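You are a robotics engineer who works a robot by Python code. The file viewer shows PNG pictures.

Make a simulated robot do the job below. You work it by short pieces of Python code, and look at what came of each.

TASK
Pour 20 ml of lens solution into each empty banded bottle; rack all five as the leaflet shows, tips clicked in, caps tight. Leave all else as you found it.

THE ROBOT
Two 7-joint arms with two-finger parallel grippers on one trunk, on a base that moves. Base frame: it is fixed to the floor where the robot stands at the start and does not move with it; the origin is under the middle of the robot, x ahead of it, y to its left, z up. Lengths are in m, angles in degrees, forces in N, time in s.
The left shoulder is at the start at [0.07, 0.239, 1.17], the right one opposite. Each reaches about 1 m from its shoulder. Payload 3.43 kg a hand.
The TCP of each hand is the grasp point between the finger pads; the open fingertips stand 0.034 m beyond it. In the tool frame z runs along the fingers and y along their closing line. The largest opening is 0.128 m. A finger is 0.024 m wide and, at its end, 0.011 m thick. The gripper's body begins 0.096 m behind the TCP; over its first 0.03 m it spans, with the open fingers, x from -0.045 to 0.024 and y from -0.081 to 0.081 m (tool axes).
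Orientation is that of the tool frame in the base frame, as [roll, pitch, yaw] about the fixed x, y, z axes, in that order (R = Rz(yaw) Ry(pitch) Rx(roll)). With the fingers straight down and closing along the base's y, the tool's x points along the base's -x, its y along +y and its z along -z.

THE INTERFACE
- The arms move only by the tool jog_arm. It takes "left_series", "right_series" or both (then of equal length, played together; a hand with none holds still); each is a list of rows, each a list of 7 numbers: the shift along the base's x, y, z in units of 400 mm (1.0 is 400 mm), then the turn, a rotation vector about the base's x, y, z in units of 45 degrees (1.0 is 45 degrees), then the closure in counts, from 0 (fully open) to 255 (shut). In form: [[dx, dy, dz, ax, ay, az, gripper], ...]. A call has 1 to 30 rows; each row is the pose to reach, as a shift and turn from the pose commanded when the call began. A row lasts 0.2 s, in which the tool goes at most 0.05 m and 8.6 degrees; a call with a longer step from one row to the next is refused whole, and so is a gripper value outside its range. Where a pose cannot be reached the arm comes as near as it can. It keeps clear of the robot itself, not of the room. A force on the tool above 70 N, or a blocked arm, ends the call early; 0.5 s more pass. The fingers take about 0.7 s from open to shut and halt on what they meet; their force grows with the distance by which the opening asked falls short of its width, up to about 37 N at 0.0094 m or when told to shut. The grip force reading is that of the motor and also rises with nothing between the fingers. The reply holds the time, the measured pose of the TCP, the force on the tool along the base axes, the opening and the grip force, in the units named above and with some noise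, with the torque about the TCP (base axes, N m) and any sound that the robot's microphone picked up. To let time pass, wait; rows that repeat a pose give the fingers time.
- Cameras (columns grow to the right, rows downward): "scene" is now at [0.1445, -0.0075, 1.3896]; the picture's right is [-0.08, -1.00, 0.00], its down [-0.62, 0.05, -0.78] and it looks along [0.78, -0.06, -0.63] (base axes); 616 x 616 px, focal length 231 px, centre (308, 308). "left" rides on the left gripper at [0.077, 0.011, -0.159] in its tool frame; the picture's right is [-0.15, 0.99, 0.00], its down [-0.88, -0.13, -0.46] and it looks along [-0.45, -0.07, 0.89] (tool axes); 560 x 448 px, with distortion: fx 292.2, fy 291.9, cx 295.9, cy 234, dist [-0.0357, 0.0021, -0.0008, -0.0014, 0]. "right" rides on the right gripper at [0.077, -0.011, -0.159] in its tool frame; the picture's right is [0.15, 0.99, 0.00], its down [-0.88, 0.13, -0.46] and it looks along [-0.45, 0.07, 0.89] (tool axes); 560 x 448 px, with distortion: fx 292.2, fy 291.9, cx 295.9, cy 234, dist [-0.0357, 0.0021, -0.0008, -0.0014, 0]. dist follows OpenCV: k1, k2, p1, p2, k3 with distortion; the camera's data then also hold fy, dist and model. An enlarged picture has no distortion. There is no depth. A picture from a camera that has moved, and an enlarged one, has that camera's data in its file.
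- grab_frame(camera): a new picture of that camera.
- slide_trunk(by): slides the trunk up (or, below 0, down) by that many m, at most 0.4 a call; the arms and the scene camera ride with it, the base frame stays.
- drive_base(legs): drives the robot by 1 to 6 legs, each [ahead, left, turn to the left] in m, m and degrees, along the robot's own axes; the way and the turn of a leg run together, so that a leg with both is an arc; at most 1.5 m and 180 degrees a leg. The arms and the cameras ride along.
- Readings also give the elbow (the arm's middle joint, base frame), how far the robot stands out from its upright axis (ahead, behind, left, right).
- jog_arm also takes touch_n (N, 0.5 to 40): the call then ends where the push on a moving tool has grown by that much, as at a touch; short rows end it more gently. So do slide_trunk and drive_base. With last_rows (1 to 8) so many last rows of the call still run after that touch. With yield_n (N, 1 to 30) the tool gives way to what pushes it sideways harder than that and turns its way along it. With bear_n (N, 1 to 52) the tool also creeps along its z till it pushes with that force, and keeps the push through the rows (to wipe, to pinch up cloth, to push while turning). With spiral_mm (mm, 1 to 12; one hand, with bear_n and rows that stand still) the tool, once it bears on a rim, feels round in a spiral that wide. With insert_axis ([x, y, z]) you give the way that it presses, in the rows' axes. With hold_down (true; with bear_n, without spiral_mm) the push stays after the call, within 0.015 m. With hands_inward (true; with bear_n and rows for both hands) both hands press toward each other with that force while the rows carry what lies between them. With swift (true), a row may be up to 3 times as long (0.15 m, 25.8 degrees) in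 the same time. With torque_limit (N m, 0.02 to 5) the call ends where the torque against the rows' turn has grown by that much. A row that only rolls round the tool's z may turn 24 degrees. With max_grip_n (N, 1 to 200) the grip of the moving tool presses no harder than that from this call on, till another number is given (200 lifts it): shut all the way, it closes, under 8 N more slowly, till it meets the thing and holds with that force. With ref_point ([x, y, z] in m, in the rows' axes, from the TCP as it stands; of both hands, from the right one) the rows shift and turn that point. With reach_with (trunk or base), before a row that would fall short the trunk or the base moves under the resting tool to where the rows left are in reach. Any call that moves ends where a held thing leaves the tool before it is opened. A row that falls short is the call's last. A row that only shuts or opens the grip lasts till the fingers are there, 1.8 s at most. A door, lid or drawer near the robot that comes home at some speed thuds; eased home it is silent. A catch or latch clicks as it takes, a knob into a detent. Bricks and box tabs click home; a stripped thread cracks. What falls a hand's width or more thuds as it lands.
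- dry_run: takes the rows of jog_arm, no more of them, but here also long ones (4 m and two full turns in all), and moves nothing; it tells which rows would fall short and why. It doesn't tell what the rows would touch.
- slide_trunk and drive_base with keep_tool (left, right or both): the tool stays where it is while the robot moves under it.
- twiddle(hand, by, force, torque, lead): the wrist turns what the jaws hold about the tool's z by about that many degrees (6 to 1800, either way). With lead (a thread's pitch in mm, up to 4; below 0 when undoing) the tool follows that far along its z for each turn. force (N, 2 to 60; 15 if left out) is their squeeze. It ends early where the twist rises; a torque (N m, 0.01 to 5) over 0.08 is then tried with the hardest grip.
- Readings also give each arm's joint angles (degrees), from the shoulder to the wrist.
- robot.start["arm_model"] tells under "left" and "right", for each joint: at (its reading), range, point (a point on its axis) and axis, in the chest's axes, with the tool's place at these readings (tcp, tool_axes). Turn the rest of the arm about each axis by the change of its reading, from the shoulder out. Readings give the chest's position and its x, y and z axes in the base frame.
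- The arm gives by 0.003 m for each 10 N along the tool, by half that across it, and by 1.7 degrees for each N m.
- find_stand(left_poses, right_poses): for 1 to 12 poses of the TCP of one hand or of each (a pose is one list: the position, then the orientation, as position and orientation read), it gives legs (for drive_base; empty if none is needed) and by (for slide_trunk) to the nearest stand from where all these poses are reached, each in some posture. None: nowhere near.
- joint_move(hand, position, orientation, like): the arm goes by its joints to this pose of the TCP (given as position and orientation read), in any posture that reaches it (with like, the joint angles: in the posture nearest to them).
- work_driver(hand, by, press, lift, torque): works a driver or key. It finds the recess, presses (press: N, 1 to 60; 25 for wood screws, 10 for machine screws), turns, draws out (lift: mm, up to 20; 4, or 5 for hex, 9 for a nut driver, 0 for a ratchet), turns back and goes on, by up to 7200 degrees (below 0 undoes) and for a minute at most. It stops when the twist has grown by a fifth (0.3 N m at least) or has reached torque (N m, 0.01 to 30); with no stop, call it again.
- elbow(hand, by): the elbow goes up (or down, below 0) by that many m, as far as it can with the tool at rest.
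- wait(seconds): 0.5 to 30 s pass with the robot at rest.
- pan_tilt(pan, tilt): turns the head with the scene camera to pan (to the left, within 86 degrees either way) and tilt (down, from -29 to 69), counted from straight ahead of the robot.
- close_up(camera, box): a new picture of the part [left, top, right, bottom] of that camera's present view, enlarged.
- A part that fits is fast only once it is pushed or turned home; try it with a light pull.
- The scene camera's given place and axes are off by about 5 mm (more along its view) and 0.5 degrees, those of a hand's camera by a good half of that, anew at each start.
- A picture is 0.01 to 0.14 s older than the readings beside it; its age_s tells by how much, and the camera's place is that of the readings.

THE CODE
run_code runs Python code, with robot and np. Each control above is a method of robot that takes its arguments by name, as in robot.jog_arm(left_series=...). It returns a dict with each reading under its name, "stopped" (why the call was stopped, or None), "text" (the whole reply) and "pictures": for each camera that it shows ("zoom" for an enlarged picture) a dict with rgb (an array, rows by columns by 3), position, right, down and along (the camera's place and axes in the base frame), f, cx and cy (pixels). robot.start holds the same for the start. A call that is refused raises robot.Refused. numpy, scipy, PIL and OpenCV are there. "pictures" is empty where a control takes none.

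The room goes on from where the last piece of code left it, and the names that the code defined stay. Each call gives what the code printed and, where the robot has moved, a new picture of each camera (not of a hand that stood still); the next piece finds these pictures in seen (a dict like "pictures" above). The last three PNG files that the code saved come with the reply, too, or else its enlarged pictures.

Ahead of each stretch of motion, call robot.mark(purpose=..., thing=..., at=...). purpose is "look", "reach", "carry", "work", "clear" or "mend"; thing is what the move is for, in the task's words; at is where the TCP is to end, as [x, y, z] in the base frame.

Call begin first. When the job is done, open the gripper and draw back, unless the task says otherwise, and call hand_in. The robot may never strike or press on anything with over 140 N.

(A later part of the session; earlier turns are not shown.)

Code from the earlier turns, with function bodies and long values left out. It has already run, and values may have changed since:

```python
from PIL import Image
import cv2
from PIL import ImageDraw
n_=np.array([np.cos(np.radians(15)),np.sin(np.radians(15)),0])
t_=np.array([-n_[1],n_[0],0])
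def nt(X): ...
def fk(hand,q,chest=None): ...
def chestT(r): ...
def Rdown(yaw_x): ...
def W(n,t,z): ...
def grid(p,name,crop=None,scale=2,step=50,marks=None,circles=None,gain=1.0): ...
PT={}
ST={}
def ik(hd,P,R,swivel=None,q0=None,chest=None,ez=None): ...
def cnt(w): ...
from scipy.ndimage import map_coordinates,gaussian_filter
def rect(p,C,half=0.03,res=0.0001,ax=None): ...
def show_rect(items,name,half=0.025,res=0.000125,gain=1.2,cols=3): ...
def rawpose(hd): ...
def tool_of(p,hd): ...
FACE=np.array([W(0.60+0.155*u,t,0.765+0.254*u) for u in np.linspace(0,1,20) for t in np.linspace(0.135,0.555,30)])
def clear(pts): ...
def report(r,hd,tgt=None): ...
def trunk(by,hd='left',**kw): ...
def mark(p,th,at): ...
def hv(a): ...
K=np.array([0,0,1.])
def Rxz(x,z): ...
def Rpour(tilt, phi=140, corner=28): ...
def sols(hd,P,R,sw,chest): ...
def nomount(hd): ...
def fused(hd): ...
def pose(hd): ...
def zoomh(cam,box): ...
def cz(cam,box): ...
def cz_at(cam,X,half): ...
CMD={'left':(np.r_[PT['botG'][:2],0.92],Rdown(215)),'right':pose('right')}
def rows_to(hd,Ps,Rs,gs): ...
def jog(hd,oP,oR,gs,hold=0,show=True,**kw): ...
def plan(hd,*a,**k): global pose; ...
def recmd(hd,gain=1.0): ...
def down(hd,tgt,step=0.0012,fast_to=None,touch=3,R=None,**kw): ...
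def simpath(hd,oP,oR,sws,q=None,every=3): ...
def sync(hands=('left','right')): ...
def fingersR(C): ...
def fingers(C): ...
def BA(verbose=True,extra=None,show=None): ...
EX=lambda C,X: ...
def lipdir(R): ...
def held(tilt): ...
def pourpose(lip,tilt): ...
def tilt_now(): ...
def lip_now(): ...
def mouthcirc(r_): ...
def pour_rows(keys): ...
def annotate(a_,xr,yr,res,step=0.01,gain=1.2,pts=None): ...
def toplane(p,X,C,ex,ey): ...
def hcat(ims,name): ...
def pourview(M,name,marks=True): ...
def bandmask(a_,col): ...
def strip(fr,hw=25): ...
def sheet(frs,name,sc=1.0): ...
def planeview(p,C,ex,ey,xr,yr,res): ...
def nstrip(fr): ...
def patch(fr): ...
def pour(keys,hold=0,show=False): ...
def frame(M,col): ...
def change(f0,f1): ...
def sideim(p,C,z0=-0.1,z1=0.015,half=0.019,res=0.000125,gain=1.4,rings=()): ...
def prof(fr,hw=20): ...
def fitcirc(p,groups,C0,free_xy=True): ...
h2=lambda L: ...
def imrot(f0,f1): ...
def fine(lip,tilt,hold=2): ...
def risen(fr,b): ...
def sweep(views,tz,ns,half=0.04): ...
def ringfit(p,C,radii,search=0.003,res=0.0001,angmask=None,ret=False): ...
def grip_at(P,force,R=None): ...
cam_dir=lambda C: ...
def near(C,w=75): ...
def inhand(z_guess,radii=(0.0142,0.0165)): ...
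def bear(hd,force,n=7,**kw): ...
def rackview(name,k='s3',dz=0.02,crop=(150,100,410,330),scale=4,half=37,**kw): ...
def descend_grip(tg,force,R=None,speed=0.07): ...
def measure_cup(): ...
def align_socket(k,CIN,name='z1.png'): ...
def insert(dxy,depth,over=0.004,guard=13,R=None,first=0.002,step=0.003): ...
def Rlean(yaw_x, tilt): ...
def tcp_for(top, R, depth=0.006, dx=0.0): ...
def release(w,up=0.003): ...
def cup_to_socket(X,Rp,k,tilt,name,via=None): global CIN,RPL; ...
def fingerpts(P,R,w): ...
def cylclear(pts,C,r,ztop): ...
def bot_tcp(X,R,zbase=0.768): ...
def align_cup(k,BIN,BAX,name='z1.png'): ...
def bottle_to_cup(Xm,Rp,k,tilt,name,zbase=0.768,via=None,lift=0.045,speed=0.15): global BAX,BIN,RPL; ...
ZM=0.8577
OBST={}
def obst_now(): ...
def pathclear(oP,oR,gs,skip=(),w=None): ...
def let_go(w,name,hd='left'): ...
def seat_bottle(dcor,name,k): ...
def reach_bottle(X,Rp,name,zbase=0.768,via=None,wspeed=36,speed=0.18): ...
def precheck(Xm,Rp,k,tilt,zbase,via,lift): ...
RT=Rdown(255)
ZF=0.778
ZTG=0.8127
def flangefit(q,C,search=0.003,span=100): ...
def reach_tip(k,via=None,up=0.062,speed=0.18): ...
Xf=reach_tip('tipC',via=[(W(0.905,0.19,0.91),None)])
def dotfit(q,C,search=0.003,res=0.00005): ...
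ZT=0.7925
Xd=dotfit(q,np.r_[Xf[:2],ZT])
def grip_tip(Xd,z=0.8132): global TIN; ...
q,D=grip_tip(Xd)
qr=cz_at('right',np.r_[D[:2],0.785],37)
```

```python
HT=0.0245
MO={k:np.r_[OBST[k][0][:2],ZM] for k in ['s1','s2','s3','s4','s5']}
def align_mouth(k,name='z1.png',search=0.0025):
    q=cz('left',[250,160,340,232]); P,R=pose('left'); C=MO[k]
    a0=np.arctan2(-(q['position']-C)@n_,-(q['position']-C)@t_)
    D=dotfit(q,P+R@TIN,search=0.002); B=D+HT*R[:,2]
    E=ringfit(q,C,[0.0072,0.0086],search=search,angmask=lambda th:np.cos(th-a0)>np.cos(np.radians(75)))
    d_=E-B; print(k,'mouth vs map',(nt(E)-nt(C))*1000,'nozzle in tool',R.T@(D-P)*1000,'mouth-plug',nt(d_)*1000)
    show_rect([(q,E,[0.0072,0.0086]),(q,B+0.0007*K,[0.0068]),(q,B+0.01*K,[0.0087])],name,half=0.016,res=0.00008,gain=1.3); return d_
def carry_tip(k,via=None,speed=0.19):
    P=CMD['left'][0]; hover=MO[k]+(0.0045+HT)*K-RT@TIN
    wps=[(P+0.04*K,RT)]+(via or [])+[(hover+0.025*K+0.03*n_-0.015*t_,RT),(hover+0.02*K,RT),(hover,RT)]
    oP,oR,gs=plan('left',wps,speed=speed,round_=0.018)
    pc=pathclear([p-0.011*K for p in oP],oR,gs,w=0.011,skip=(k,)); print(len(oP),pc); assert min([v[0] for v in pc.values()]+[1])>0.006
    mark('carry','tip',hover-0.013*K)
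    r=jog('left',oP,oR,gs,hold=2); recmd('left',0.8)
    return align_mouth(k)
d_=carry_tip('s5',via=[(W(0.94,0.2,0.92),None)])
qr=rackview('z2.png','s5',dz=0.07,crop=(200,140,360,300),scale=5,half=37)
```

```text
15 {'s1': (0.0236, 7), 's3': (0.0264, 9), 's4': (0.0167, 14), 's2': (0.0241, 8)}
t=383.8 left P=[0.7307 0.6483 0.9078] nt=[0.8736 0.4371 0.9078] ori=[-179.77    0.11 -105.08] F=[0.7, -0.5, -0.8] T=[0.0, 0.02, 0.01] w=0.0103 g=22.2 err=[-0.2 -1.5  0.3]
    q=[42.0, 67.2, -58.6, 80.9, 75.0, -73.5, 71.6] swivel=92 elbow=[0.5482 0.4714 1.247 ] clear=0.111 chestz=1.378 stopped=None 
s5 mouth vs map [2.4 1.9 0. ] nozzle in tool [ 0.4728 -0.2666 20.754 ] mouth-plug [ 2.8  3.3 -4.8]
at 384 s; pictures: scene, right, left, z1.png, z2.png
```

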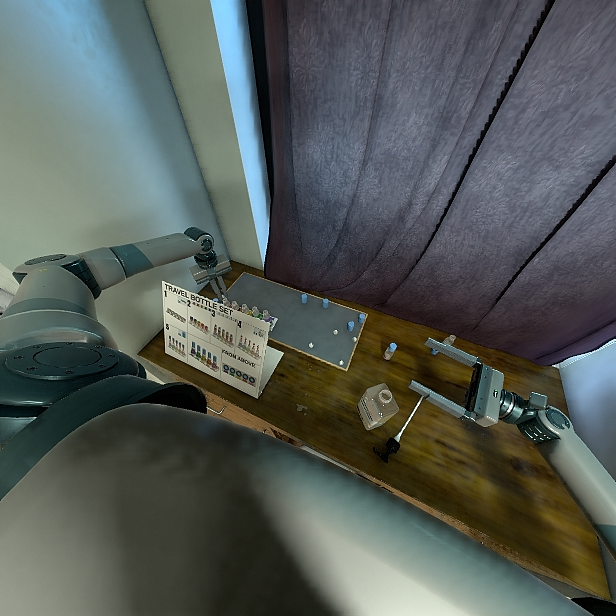

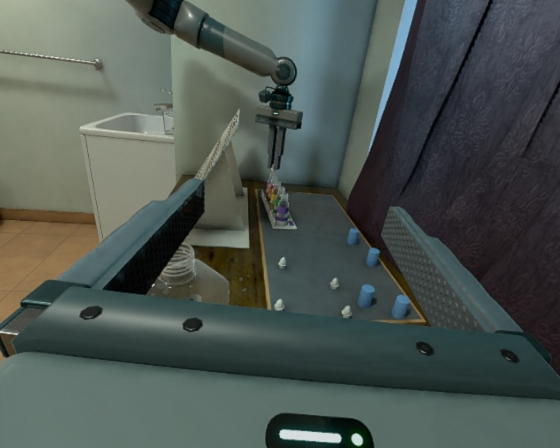

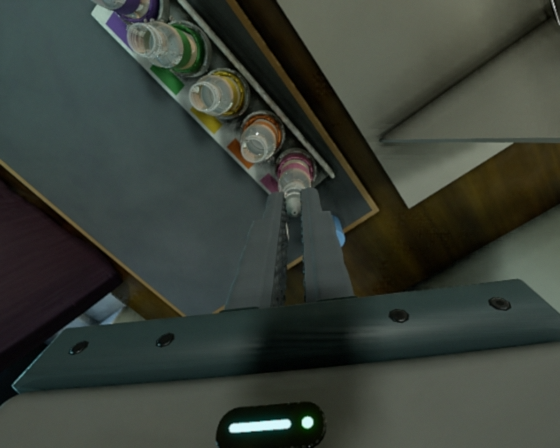

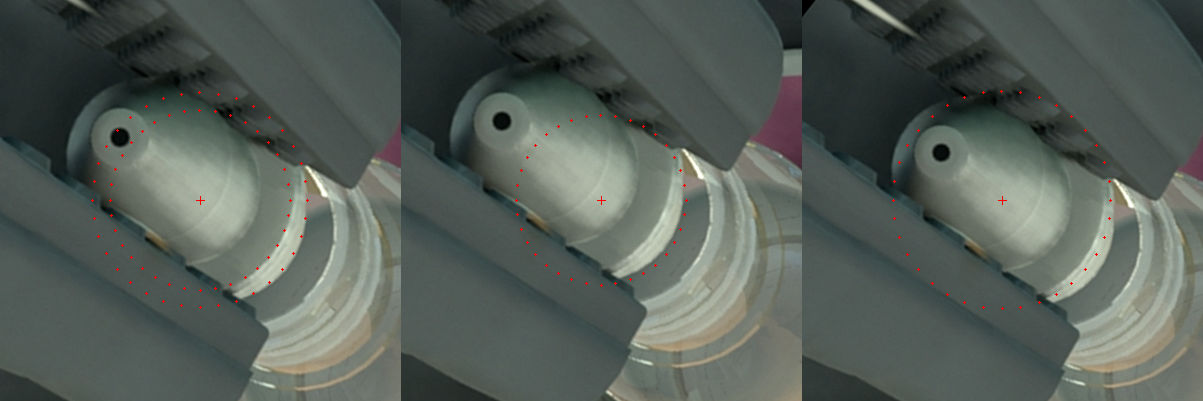

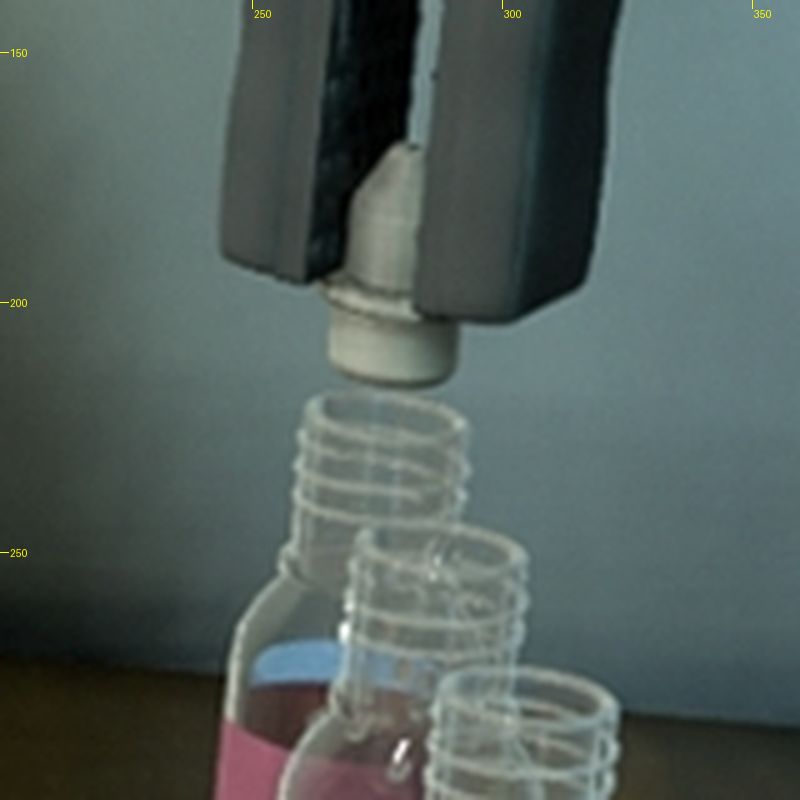

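```python
items=[]
for k in ['s4','s3','s2']:
    qq=cz_at('left',MO[k],37); E=ringfit(qq,MO[k],[0.0072,0.0086],search=0.003); print(k,(nt(E)-nt(MO[k]))*1000); items.append((qq,E,[0.0072,0.0086]))
show_rect(items,'z3.png',half=0.014,res=0.00007,gain=1.2)
def align_mouth(k,name='z1.png',search=0.0015,off=(0,0),span=48):
    q=cz('left',[250,160,340,232]); P,R=pose('left'); C=MO[k]+off[0]*n_+off[1]*t_
    a0=np.arctan2(-(q['position']-C)@n_,-(q['position']-C)@t_)
    D=dotfit(q,P+R@TIN,search=0.002); B=D+HT*R[:,2]
    E=ringfit(q,C,[0.0072,0.0086],search=search,angmask=lambda th:np.cos(th-a0)>np.cos(np.radians(span)))
    d_=E-B; print(k,'mouth vs map',(nt(E)-nt(MO[k]))*1000,'nozzle in tool',R.T@(D-P)*1000,'mouth-plug',nt(d_)*1000)
    show_rect([(q,E,[0.0072,0.0086])],'a.png',half=0.014,res=0.00005,gain=1.3)
    qr=cz_at('right',MO[k]+0.005*K,37)
    im=sideim(qr,np.r_[B[:2],ZM],z0=-0.014,z1=0.014,half=0.014,res=0.00005,gain=1.4)
    hcat([Image.open('a.png').copy(),im]).save(name); return d_
d_=align_mouth('s5',off=(-0.0005,-0.001))
```

```text
s4 [-0.2  0.3  0. ]
s3 [-0.1  0.4  0. ]
s2 [ 0.6 -1.3  0. ]
s5 mouth vs map [-0.3 -1.4  0. ] nozzle in tool [ 0.4728 -0.2666 20.754 ] mouth-plug [ 0.1  0.  -4.8]
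Traceback (most recent call last):
  File "code124", line 15, in <module>
    d_=align_mouth('s5',off=(-0.0005,-0.001))
  File "code124", line 14, in align_mouth
    hcat([Image.open('a.png').copy(),im]).save(name); return d_
    ~~~~^^^^^^^^^^^^^^^^^^^^^^^^^^^^^^^^^
TypeError: hcat() missing 1 required positional argument: 'name'
at 384 s; pictures: z3.png, a.png
```

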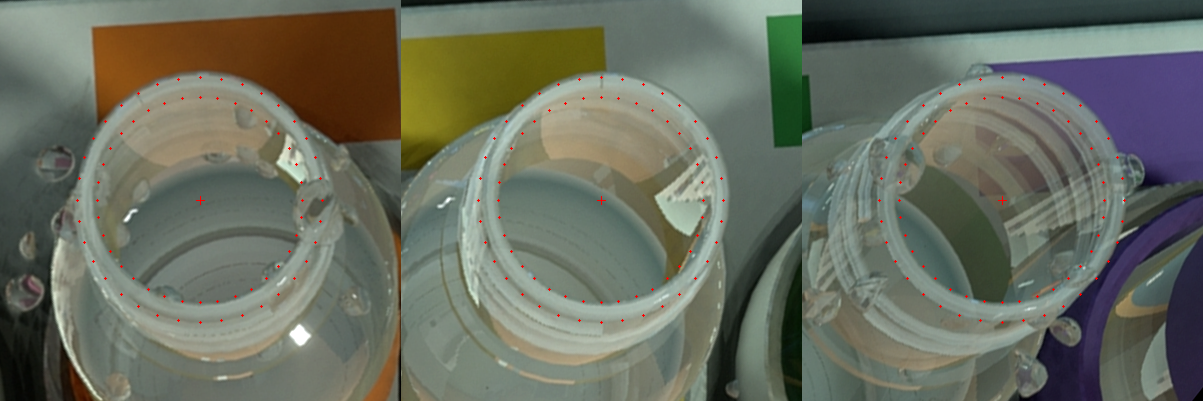

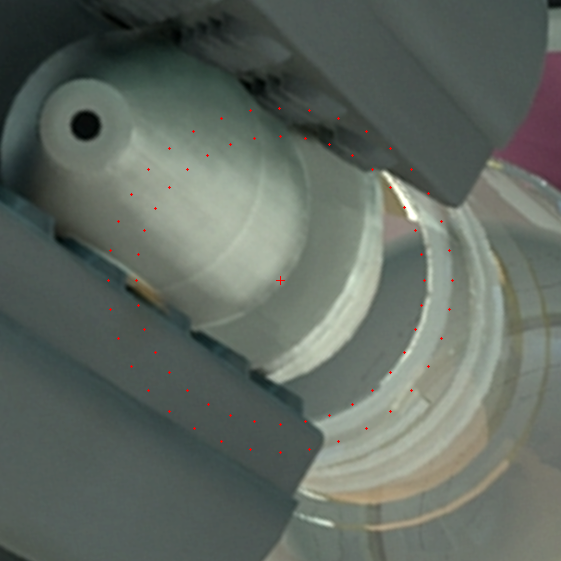

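```python
def plug(): 
    P,R=pose('left'); return P+R@TIN+HT*R[:,2]
mark('carry','tip',CMD['left'][0]-0.013*K)
r=insert(np.zeros(3),0.0133,over=0.001,guard=4,R=RT,first=0.002,step=0.002)
print('plug below mouth mm',(ZM-plug()[2])*1000)
qr=rackview('z2.png','s5',dz=0.07,crop=(200,140,360,300),scale=5,half=37)
```

```text
t=386.1 left P=[0.7306 0.6487 0.8957] nt=[0.8736 0.4375 0.8957] ori=[-179.85   -0.01 -105.04] F=[-0.1, -0.9, 0.7] T=[-0.01, -0.01, 0.02] w=0.0103 g=22.3 err=[-0.2  0.1  2.3]
    q=[42.4, 66.5, -60.3, 79.4, 75.1, -72.0, 71.1] swivel=93 elbow=[0.5516 0.4694 1.244 ] clear=0.102 chestz=1.3783 stopped=stopped in row 9 (left hand): the force on the tool changed by as much as was asked; the commanded pose now lies on the row's line, as far along as the tool got ["stopped in row 9 (left hand): the force on the tool changed by as much as was asked; the commanded pose now lies on the row's line, as far along as the tool got"]
   went down 12.1 of 13.3
plug below mouth mm 7.256317534806156
at 386 s; pictures: scene, right, left, z2.png
```

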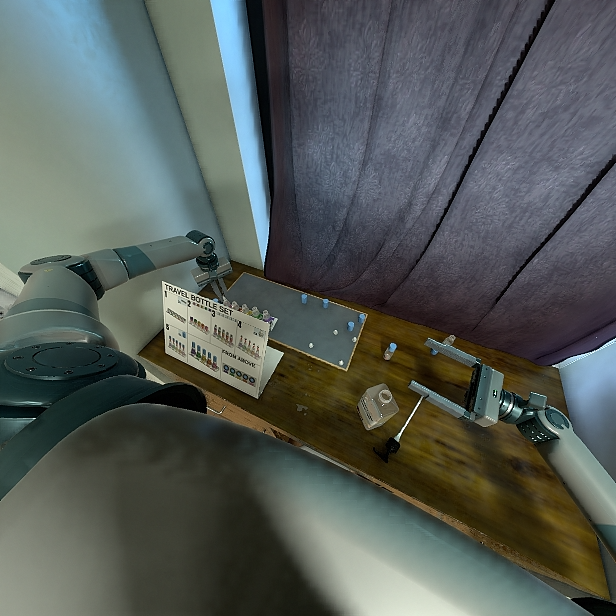

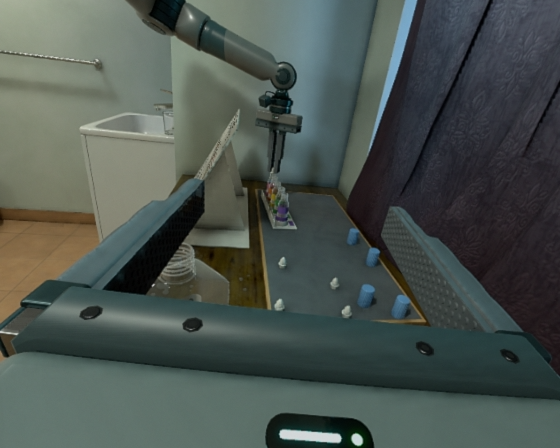

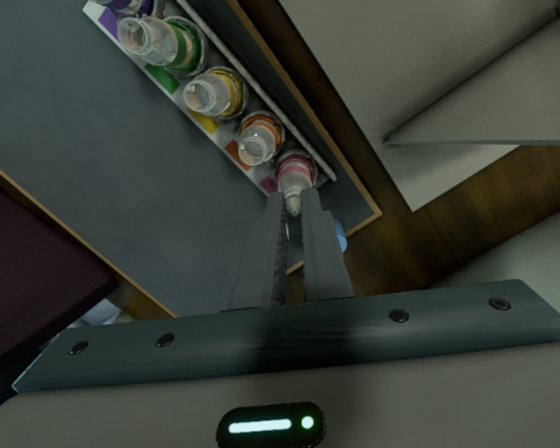

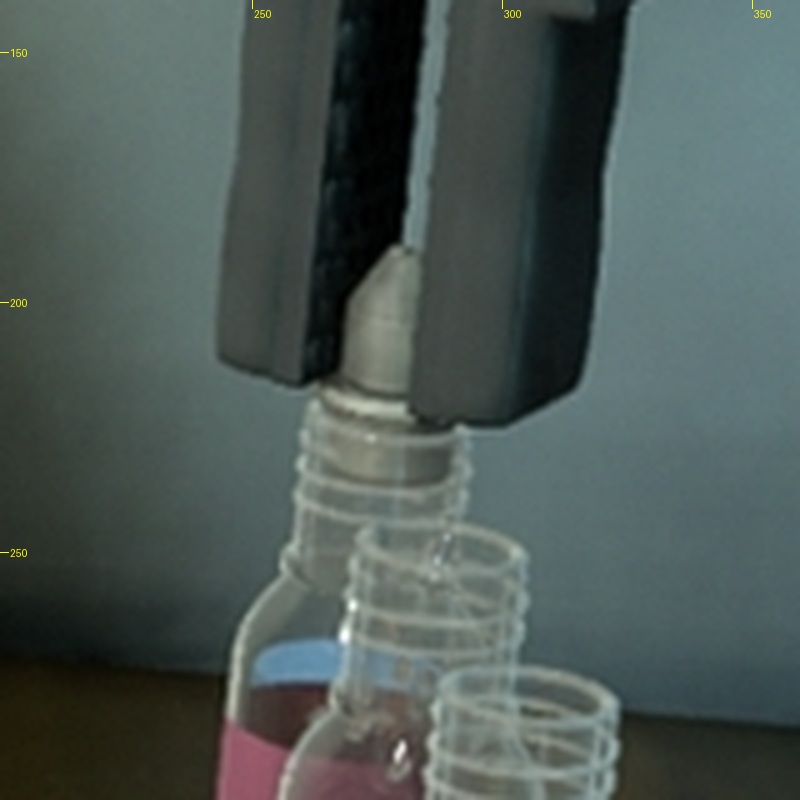

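```python
mark('work','tip',CMD['left'][0]-0.002*K)
r=bear('left',25,n=7)
print(r['text'][-400:]); print('plug below mouth mm',(ZM-plug()[2])*1000)
qr=rackview('z2.png','s5',dz=0.07,crop=(200,140,360,300),scale=5,half=37)
```

```text
t=387.7 left P=[0.7324 0.6494 0.8945] nt=[0.8756 0.4377 0.8945] ori=[-179.7     0.22 -104.92] F=[-2.2, -0.5, 24.3] T=[-0.09, 0.13, -0.01] w=0.0103 g=23.2 err=[ 1.9  0.7 -1.2]
    q=[42.3, 65.8, -60.1, 78.1, 75.0, -71.7, 70.5] swivel=92 elbow=[0.552  0.4641 1.2431] clear=0.101 chestz=1.3792 stopped=None ['heard: snap']
   moved mm [ 1.9  0.7 -1.2]
elbow: [0.6171, -0.5578, 1.0871]
left joints allow a turn about the tool's z of: [240.0, -100.0]
trunk travel left (down, up): [-0.86, 0.08]
robot x, y, heading: [0.3561, -0.0556, 14.3]
stands out: [0.606, 0.299, 0.691, 0.637]
chest position: [0.3591, -0.0613, 1.3792]
chest axes: [[0.9692, 0.2464, -0.0005], [-0.2464, 0.9692, 0.0015], [0.0008, -0.0013, 1.0]]
head pan, tilt: [24.9, 52.0]
heard: snap
plug below mouth mm 8.449797205529851
at 388 s; pictures: scene, right, z2.png
```

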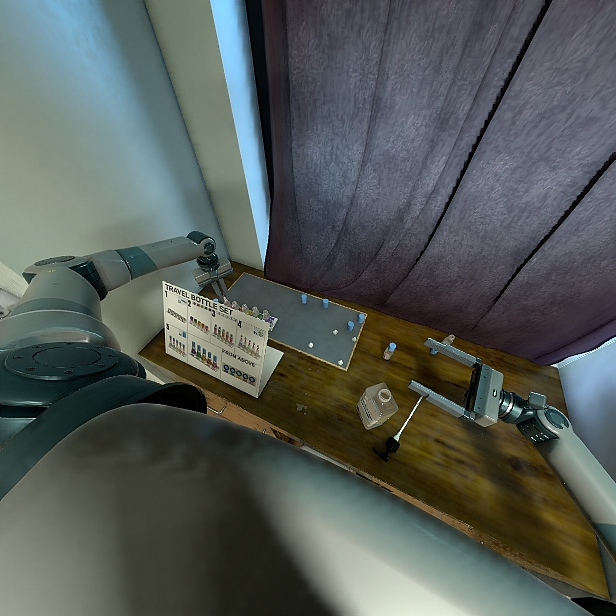

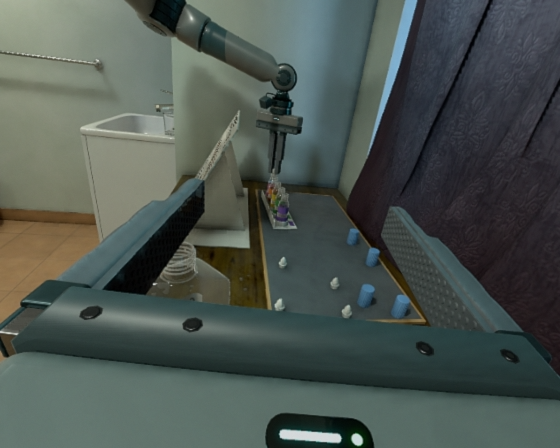

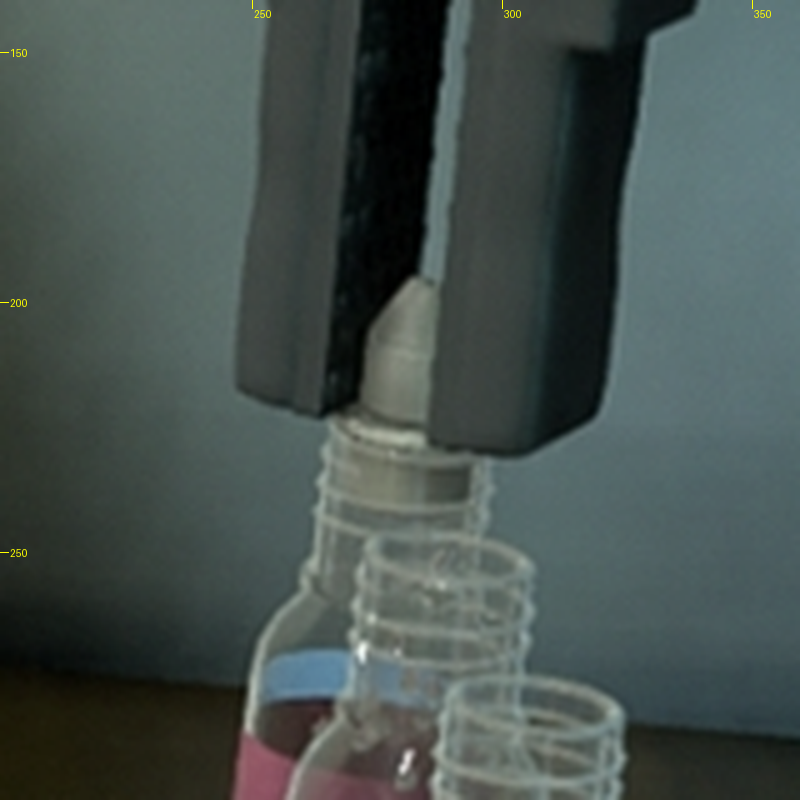

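```python
def pull_check(k,name='z2.png'):
    P,R=CMD['left']; zs=pose('left')[0][2]; Q=np.r_[P[:2],zs+0.0035]
    mark('work','tip',Q)
    n=max(2,int(np.ceil((Q[2]-P[2])/0.006))); Ps=[P+(Q-P)*i/n for i in range(1,n+1)]+[Q]
    r=jog('left',Ps,[R]*len(Ps),[255]*len(Ps)); print('   lifted',(pose('left')[0][2]-zs)*1000)
    qr=cz_at('right',MO[k]-0.01*K,37); grid(qr,name,crop=(200,120,360,330),scale=4,gain=1.3); return zs
zs=pull_check('s5')
```

```text
t=388.8 left P=[0.7316 0.6492 0.8971] nt=[0.8747 0.4377 0.8971] ori=[-179.8     0.01 -105.02] F=[-0.2, -0.3, -0.2] T=[-0.01, -0.01, 0.02] w=0.0103 g=22.4 err=[ 1.   0.5 -0.9]
    q=[42.2, 66.4, -59.9, 79.4, 75.1, -72.2, 71.1] swivel=92 elbow=[0.5509 0.4688 1.244 ] clear=0.103 chestz=1.3791 stopped=None 
   lifted 2.5773597186842245
at 389 s; pictures: scene, right, z2.png
```

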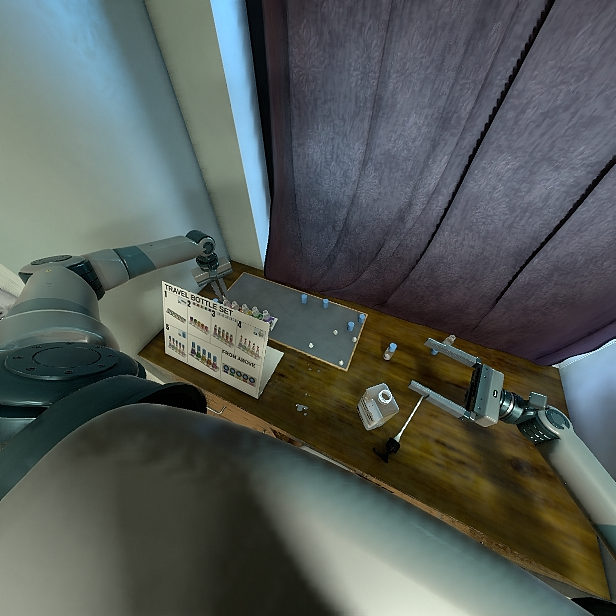

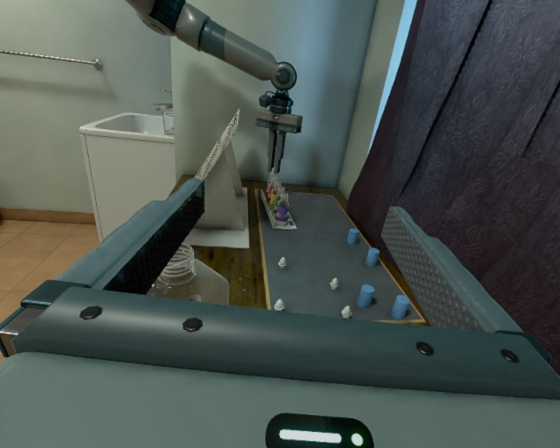

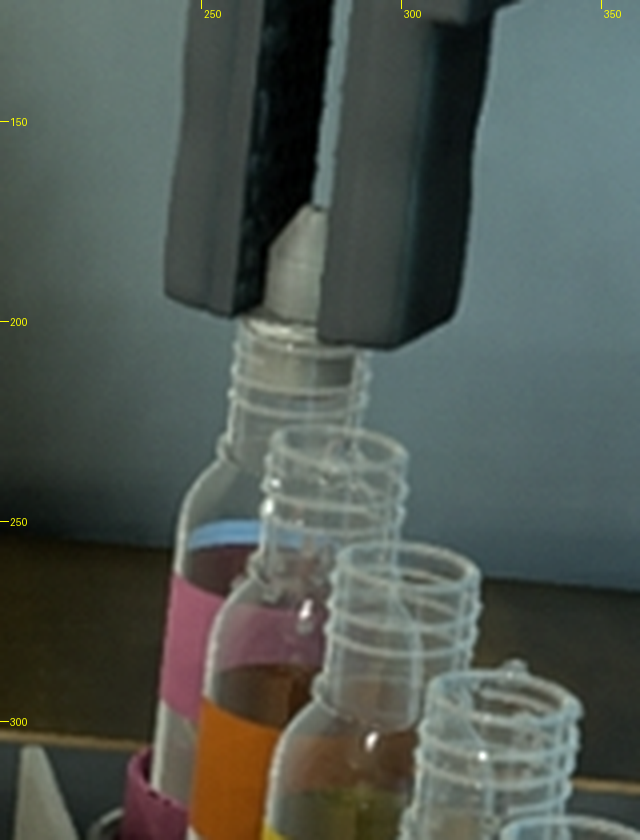

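```python
def set_back(k,zs,w=0.026):
    P,R=CMD['left']; Q=np.r_[P[:2],zs+0.0006]
    mark('clear','tip',Q+0.03*K)
    jog('left',[Q,Q,Q,Q],[R]*4,[255,255,cnt(w),cnt(w)],show=False); OBST[k]=(MO[k],0.0087,ZM+0.016)
def fetch_tip(tk,k,via_out,via_back):
    Xf=reach_tip(tk,via=via_out,up=0.03)
    q=cz('left',[245,150,345,230]); Xd=dotfit(q,np.r_[Xf[:2],ZT],search=0.002); print('dot-flange',(nt(Xd)-nt(Xf))*1000)
    assert np.linalg.norm((Xd-Xf)[:2])<0.0015 and ST_clear()>0.03
    q,D=grip_tip(Xd); del OBST[tk]
    assert 0.009<ST['left_gripper_width']<0.012
    return carry_tip(k,via=via_back)
def ST_clear(): return clear(fk('left',ST['left_joint angles'],chestT(ST))[1])
def align_mouth(k,name='z1.png',search=0.0016,off=(0,0),span=48):
    q=cz('left',[250,160,340,232]); P,R=pose('left'); C=MO[k]+off[0]*n_+off[1]*t_
    a0=np.arctan2(-(q['position']-C)@n_,-(q['position']-C)@t_)
    D=dotfit(q,P+R@TIN,search=0.002); B=D+HT*R[:,2]
    E=ringfit(q,C,[0.0072,0.0086],search=search,angmask=lambda th:np.cos(th-a0)>np.cos(np.radians(span)))
    d_=E-B; print(k,'mouth vs map',(nt(E)-nt(MO[k]))*1000,'nozzle in tool',R.T@(D-P)*1000,'mouth-plug',nt(d_)*1000)
    a=Image.fromarray(np.clip(rect(q,E,0.014,0.00005)*1.3,0,255).astype(np.uint8)); dr=ImageDraw.Draw(a)
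    for r_ in (0.0072,0.0086):
        for th in np.linspace(0,2*np.pi,48,endpoint=False): x,y=280+r_/0.00005*np.cos(th),280+r_/0.00005*np.sin(th); dr.ellipse([x-1,y-1,x+1,y+1],fill=(255,0,0))
    qr=cz_at('right',MO[k]+0.005*K,37)
    im=sideim(qr,np.r_[B[:2],ZM],z0=-0.014,z1=0.014,half=0.014,res=0.00005,gain=1.4)
    hcat([a,im],name); return d_
set_back('s5',zs)
MO['s4']=MO['s4']-0.0002*n_+0.0003*t_; MO['s3']=MO['s3']+0.0004*t_; MO['s2']=MO['s2']+0.0005*n_-0.001*t_
d_=fetch_tip('tipD','s4',[(W(0.935,0.2,0.925),None)],[(W(0.95,0.17,0.92),None)])
```

```text
18 {'cap3': (0.0255, 17), 's5': (0.0041, 0), 's4': (0.0173, 0)}
t=394.7 left P=[0.9292 0.2251 0.829 ] nt=[ 0.9558 -0.0231  0.829 ] ori=[-179.99    0.02 -104.97] F=[0.3, 0.5, -0.3] T=[-0.01, -0.01, -0.02] w=0.0276 g=0.1 err=[-0.4  0.6 -1.7]
    q=[49.0, 22.2, -69.2, 77.1, 52.7, -84.1, 110.5] swivel=65 elbow=[0.72   0.2172 1.1212] clear=0.036 chestz=1.3792 stopped=None 
flange vs map [ 0.6 -0.1  0. ]
dot-flange [ 0.6  0.7 14.5]
t=396.9 left P=[0.9303 0.2266 0.8134] nt=[ 0.9573 -0.022   0.8134] ori=[ 179.75    0.15 -104.98] F=[-0.5, 0.0, -0.2] T=[-0.01, 0.03, 0.0] w=0.0104 g=24.0 err=[-0.3  1.2  0.2]
    q=[48.3, 21.4, -69.3, 74.5, 52.2, -82.6, 109.2] swivel=65 elbow=[0.7181 0.2115 1.1161] clear=0.029 chestz=1.3792 stopped=None 
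nozzle in tool [ 0.9146 -0.701  20.9411] width 0.0104
16 {'s1': (0.0255, 9), 's3': (0.0164, 15), 's5': (0.0189, 15), 's2': (0.0263, 10)}
t=401.5 left P=[0.7451 0.6029 0.9054] nt=[0.8758 0.3895 0.9054] ori=[-179.95    0.16 -104.98] F=[-1.3, -0.2, 0.0] T=[0.01, 0.02, -0.02] w=0.0104 g=24.0 err=[ 2.1 -2.6 -2.3]
    q=[42.3, 65.5, -59.5, 86.6, 72.3, -75.0, 79.0] swivel=90 elbow=[0.5551 0.4653 1.2392] clear=0.108 chestz=1.3782 stopped=None 
s4 mouth vs map [-1.1 -1.3  0. ] nozzle in tool [ 0.9396 -0.6577 20.941 ] mouth-plug [-2.5  1.7 -2.2]
at 402 s; pictures: scene, right, left, z1.png
```

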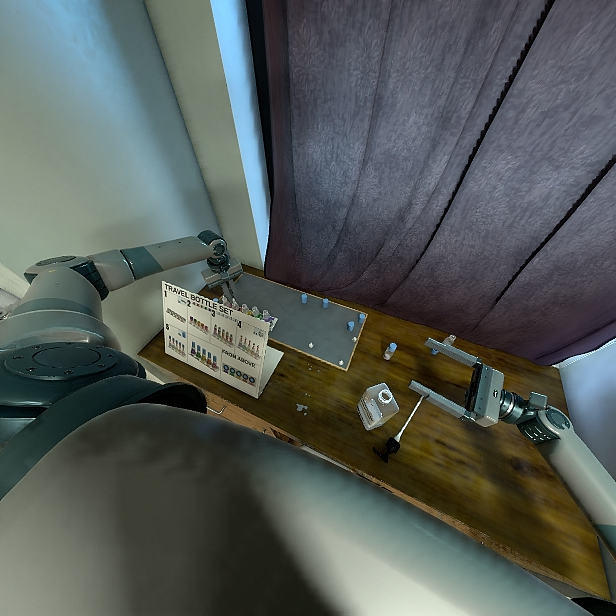

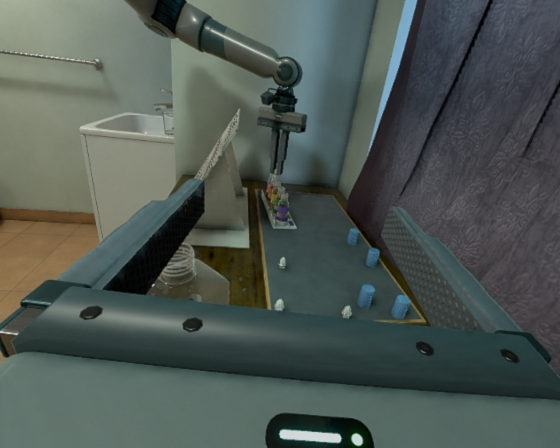

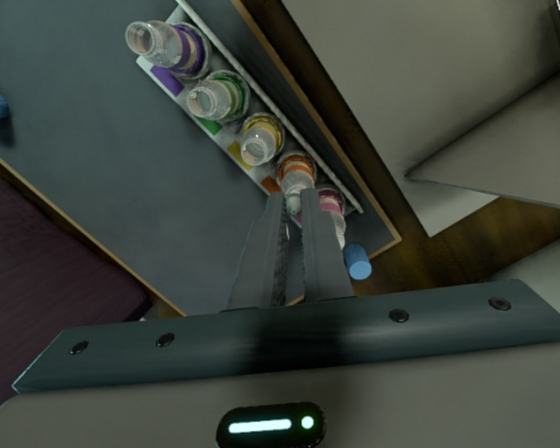

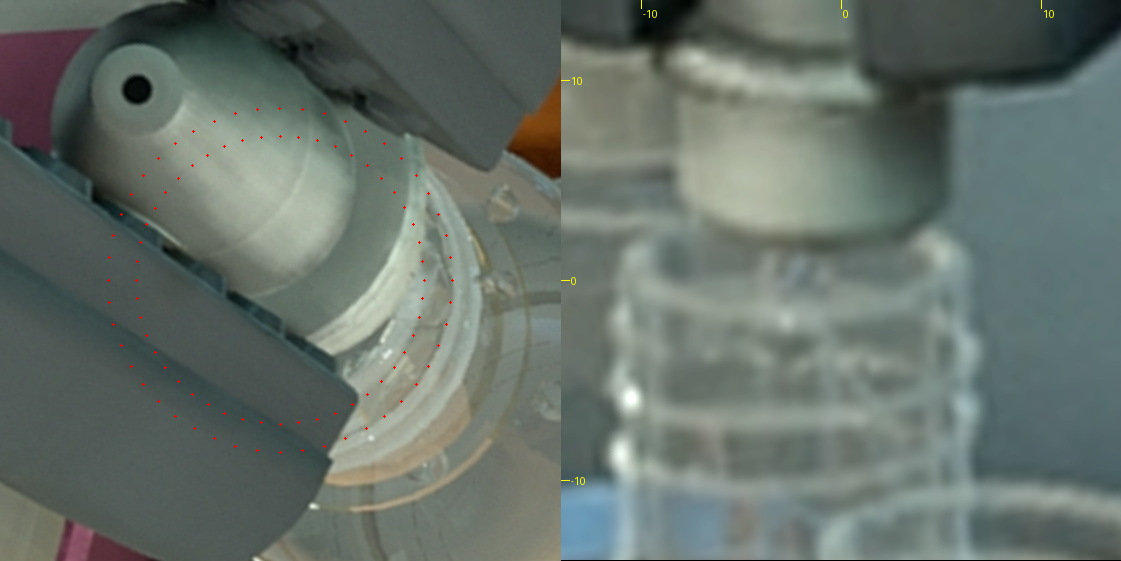

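```python
q=cz('left',[258,160,333,220]); P,R=pose('left'); B=plug()
qq=cz_at('left',MO['s3'],37); E3=ringfit(qq,MO['s3'],[0.0072,0.0086],search=0.003); print('s3 vs map',(nt(E3)-nt(MO['s3']))*1000, 'map-plug',nt(MO['s4']-B)*1000)
C=MO['s4']+(E3-MO['s3'])
def ringim(q,E,rs=(0.0072,0.0086),half=0.014,res=0.00005,gain=1.3,n=48):
    a=Image.fromarray(np.clip(rect(q,E,half,res)*gain,0,255).astype(np.uint8)); dr=ImageDraw.Draw(a); c=half/res
    for r_ in rs:
        for th in np.linspace(0,2*np.pi,n,endpoint=False): x,y=c+r_/res*np.cos(th),c+r_/res*np.sin(th); dr.ellipse([x-1,y-1,x+1,y+1],fill=(255,0,0))
    return a
print(nt(C-B)*1000)
hcat([ringim(q,C,()),ringim(q,C)],'z1.png')
```

```text
s3 vs map [-0.5 -0.2  0. ] map-plug [-1.4  3.  -2.2]
[-1.9  2.8 -2.2]
at 402 s; pictures: z1.png
```

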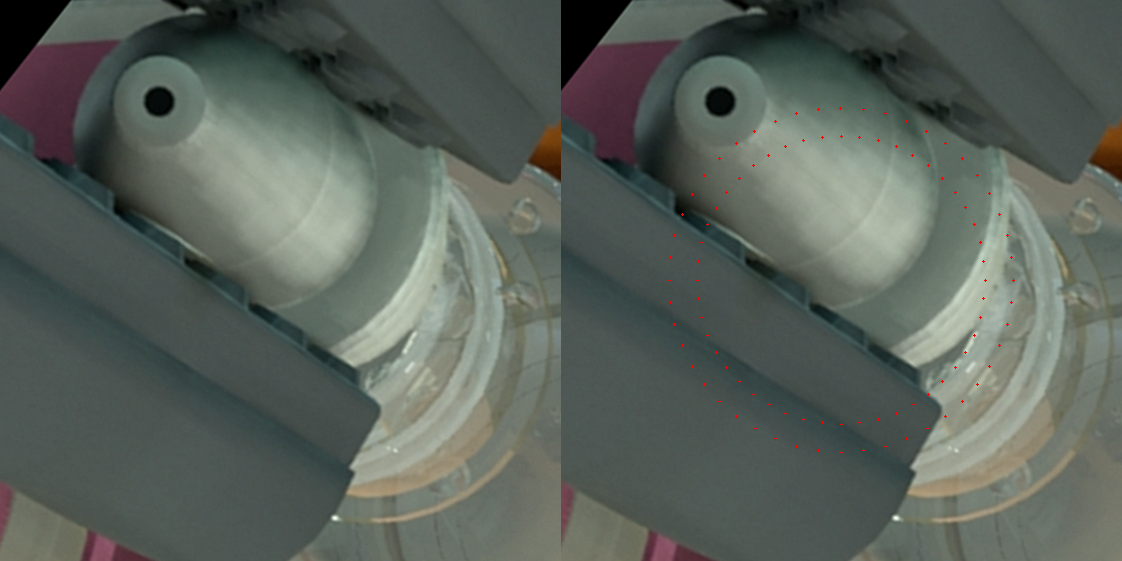

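```python
def insert_tip(dcor,k):
    P,R=CMD['left']; Pc=P+np.r_[dcor[:2],0]; gap=plug()[2]-ZM
    zs=np.r_[0.0,max(0.0005,gap-0.002),np.arange(gap,gap+0.0101,0.002)]
    mark('carry','tip',Pc-(gap+0.0085)*K)
    r=jog('left',[Pc-z*K for z in zs],[RT]*len(zs),[255]*len(zs),touch_n=4)
    dep=ZM-plug()[2]; print('plug below mouth mm',dep*1000); return dep
dep=insert_tip(-0.0009*n_+0.0023*t_,'s4')
def press_tip(k):
    mark('work','tip',CMD['left'][0]-0.002*K)
    r=bear('left',22,n=6); print('plug below mouth mm',(ZM-plug()[2])*1000); return 'snap' in r['text']
if dep>0.005:
    if press_tip('s4'): zs=pull_check('s4')
else: qr=rackview('z2.png','s4',dz=0.07,crop=(200,140,360,300),scale=5,half=37)
```

```text
t=403.4 left P=[0.7432 0.6063 0.897 ] nt=[0.8748 0.3932 0.897 ] ori=[-179.9     0.15 -105.  ] F=[0.1, 0.4, 2.9] T=[-0.06, -0.01, -0.01] w=0.0104 g=24.2 err=[-0.1  0.8  3.4]
    q=[41.5, 65.2, -59.5, 85.5, 72.1, -73.9, 78.2] swivel=91 elbow=[0.5543 0.464  1.2359] clear=0.101 chestz=1.3783 stopped=None 
plug below mouth mm 6.1131877349343
t=404.8 left P=[0.7441 0.6054 0.8943] nt=[0.8755 0.3922 0.8943] ori=[-179.71    0.28 -104.85] F=[-1.1, 0.0, 21.4] T=[-0.03, 0.01, 0.0] w=0.0104 g=23.9 err=[ 0.9 -0.   0.7]
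    q=[41.4, 64.7, -59.4, 84.6, 71.9, -73.5, 77.9] swivel=90 elbow=[0.5551 0.4616 1.2346] clear=0.099 chestz=1.3782 stopped=None ['heard: snap']
   moved mm [ 1.  -0.8 -2.7]
plug below mouth mm 8.797581965465206
t=405.9 left P=[0.7421 0.6067 0.8967] nt=[0.8738 0.394  0.8967] ori=[-179.8     0.06 -105.02] F=[-0.1, -0.6, -0.7] T=[-0.02, -0.08, 0.0] w=0.0104 g=23.6 err=[-1.1  1.3 -1.2]
    q=[41.3, 65.3, -59.2, 85.6, 72.1, -73.9, 78.2] swivel=91 elbow=[0.5551 0.466  1.2355] clear=0.101 chestz=1.3779 stopped=None 
   lifted 2.334311511441256
at 406 s; pictures: scene, left, z2.png
```

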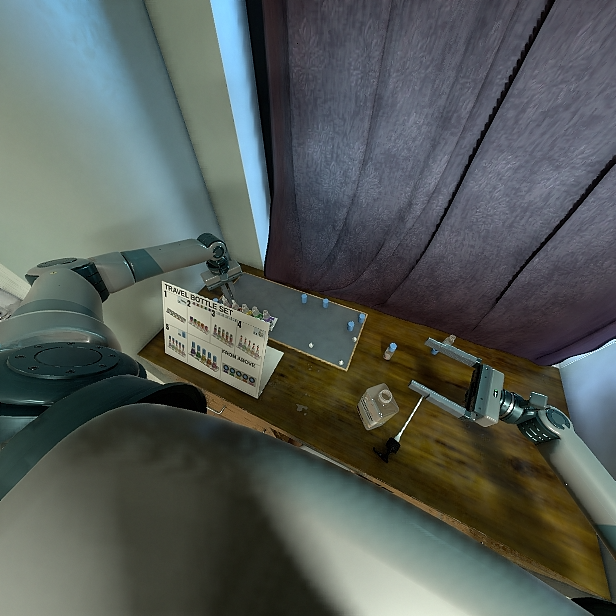

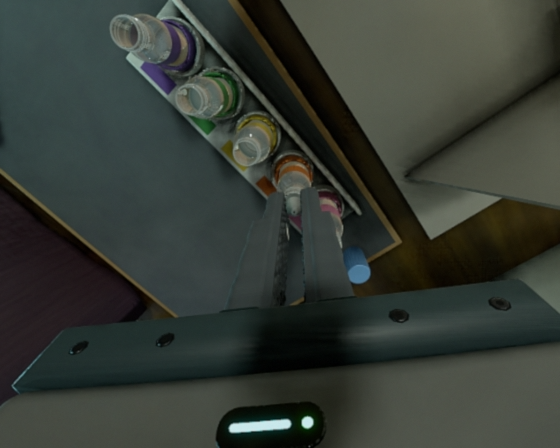

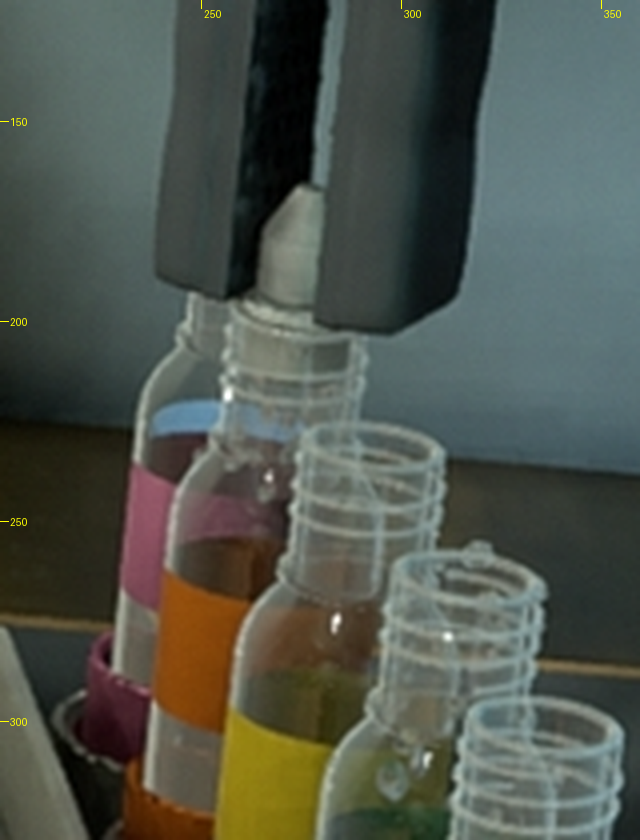

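```python
def carry_tip(k,via=None,speed=0.19):
    P=CMD['left'][0]; hover=MO[k]+(0.006+HT)*K-RT@TIN
    wps=[(P+0.04*K,RT)]+(via or [])+[(hover+0.025*K+0.03*n_-0.015*t_,RT),(hover+0.02*K,RT),(hover,RT)]
    oP,oR,gs=plan('left',wps,speed=speed,round_=0.018)
    pc=pathclear([p-0.011*K for p in oP],oR,gs,w=0.011,skip=(k,)); print(len(oP),pc); assert min([v[0] for v in pc.values()]+[1])>0.006
    mark('carry','tip',hover-0.0145*K)
    r=jog('left',oP,oR,gs,hold=2); recmd('left',0.8)
    return align_mouth(k,search=0.0013)
for k in ['s3','s2','s1']:
    qq=cz_at('left',MO[k],37); E=ringfit(qq,MO[k],[0.0072,0.0086],search=0.003); print(k,(nt(E)-nt(MO[k]))*1000); MO[k]=(MO[k]+2*E)/3
set_back('s4',zs)
d_=fetch_tip('tipE','s3',[(W(0.93,0.17,0.925),None)],[(W(0.95,0.12,0.92),None)])
```

```text
s3 [-0.2  0.1  0. ]
s2 [-0.3  0.4  0. ]
s1 [-0.1 -2.2  0. ]
19 {'cap3': (0.0282, 17), 's3': (0.0172, 0), 's5': (0.0185, 0), 's4': (0.0038, 0)}
Traceback (most recent call last):
  File "code131", line 12, in <module>
    d_=fetch_tip('tipE','s3',[(W(0.93,0.17,0.925),None)],[(W(0.95,0.12,0.92),None)])
  File "code128", line 6, in fetch_tip
    Xf=reach_tip(tk,via=via_out,up=0.03)
  File "code121", line 10, in reach_tip
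    assert min([v[0] for v in pc.values()]+[1])>0.004
           ^^^^^^^^^^^^^^^^^^^^^^^^^^^^^^^^^^^^^^^^^^
AssertionError
at 407 s; pictures: scene, left, 732_zoom.png, 733_zoom.png, 734_zoom.png
```

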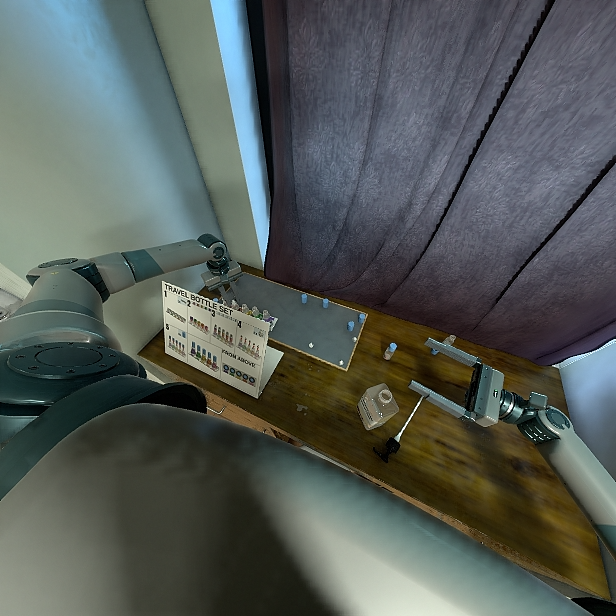

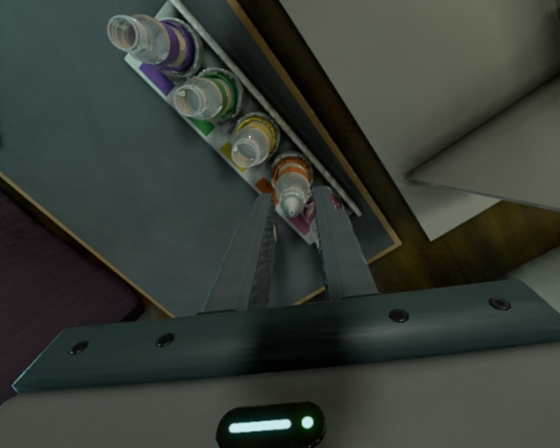

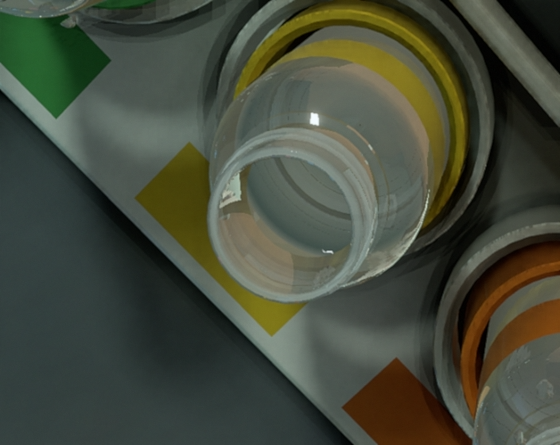

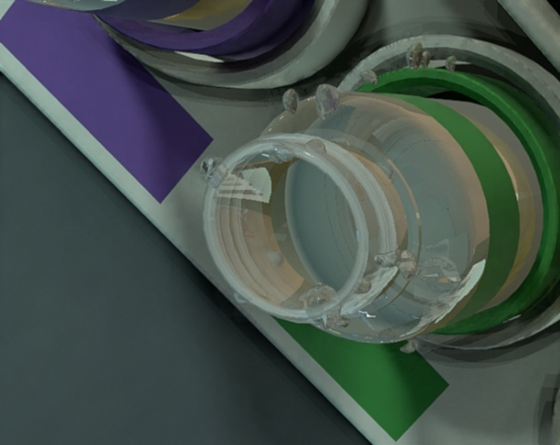

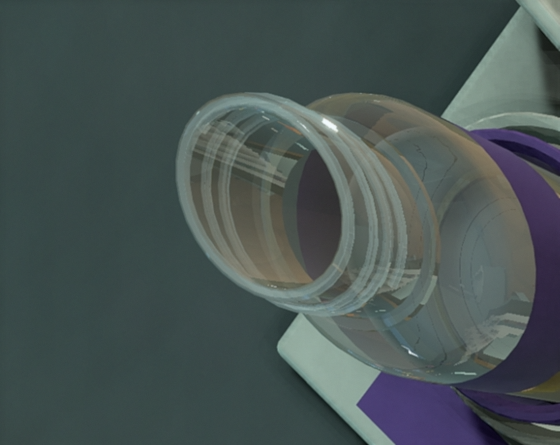

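```python
for k in ['s4','s5']: OBST[k]=(MO[k],0.006,ZM+0.016)
def set_back(k,zs,w=0.026):
    P,R=CMD['left']; Q=np.r_[P[:2],zs+0.0006]
    mark('clear','tip',Q+0.03*K)
    jog('left',[Q,Q,Q,Q],[R]*4,[255,255,cnt(w),cnt(w)],show=False); OBST[k]=(MO[k],0.006,ZM+0.016)
d_=fetch_tip('tipE','s3',[(W(0.93,0.17,0.925),None)],[(W(0.95,0.12,0.92),None)])
```

```text
19 {'cap3': (0.0282, 17), 's3': (0.0172, 0), 's5': (0.0212, 0), 's4': (0.0065, 0)}
t=412.0 left P=[0.9468 0.1498 0.8303] nt=[ 0.9533 -0.1003  0.8303] ori=[ 179.91    0.15 -104.91] F=[0.0, 0.4, 0.6] T=[0.01, -0.04, 0.02] w=0.028 g=0.1 err=[-2.   3.2 -0.4]
    q=[50.0, 13.9, -70.4, 72.8, 50.6, -85.5, 114.5] swivel=61 elbow=[0.7358 0.1565 1.1163] clear=0.034 chestz=1.3789 stopped=None 
flange vs map [-0.2 -0.1  0. ]
dot-flange [ 0.6  0.6 14.5]
t=414.3 left P=[0.9498 0.1457 0.8132] nt=[ 0.9552 -0.1051  0.8132] ori=[ 179.9    -0.22 -104.95] F=[-1.4, -0.2, 2.4] T=[-0.01, 0.06, -0.03] w=0.0104 g=21.6 err=[ 0.8 -1.4 -0. ]
    q=[49.2, 12.4, -70.4, 69.3, 50.0, -83.5, 112.9] swivel=61 elbow=[0.7319 0.1447 1.1098] clear=0.028 chestz=1.378 stopped=None 
nozzle in tool [-0.601  -0.1399 20.6548] width 0.0104
17 {'cap3': (0.0188, 2), 's1': (0.0268, 11), 's4': (0.0219, 16), 's2': (0.0139, 16)}
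t=419.1 left P=[0.7606 0.5573 0.9088] nt=[0.8789 0.3415 0.9088] ori=[-179.87   -0.18 -104.97] F=[-0.8, -1.3, 0.4] T=[0.0, -0.02, -0.01] w=0.0104 g=22.1 err=[ 2.3 -3.  -0. ]
    q=[42.0, 62.8, -58.5, 91.1, 69.5, -77.8, 85.4] swivel=87 elbow=[0.567  0.4556 1.228 ] clear=0.109 chestz=1.3803 stopped=None 
s3 mouth vs map [-0.5 -0.1  0. ] nozzle in tool [-0.5893 -0.3198 20.6552] mouth-plug [-2.1  3.7 -6. ]
at 419 s; pictures: scene, right, left, z1.png
```

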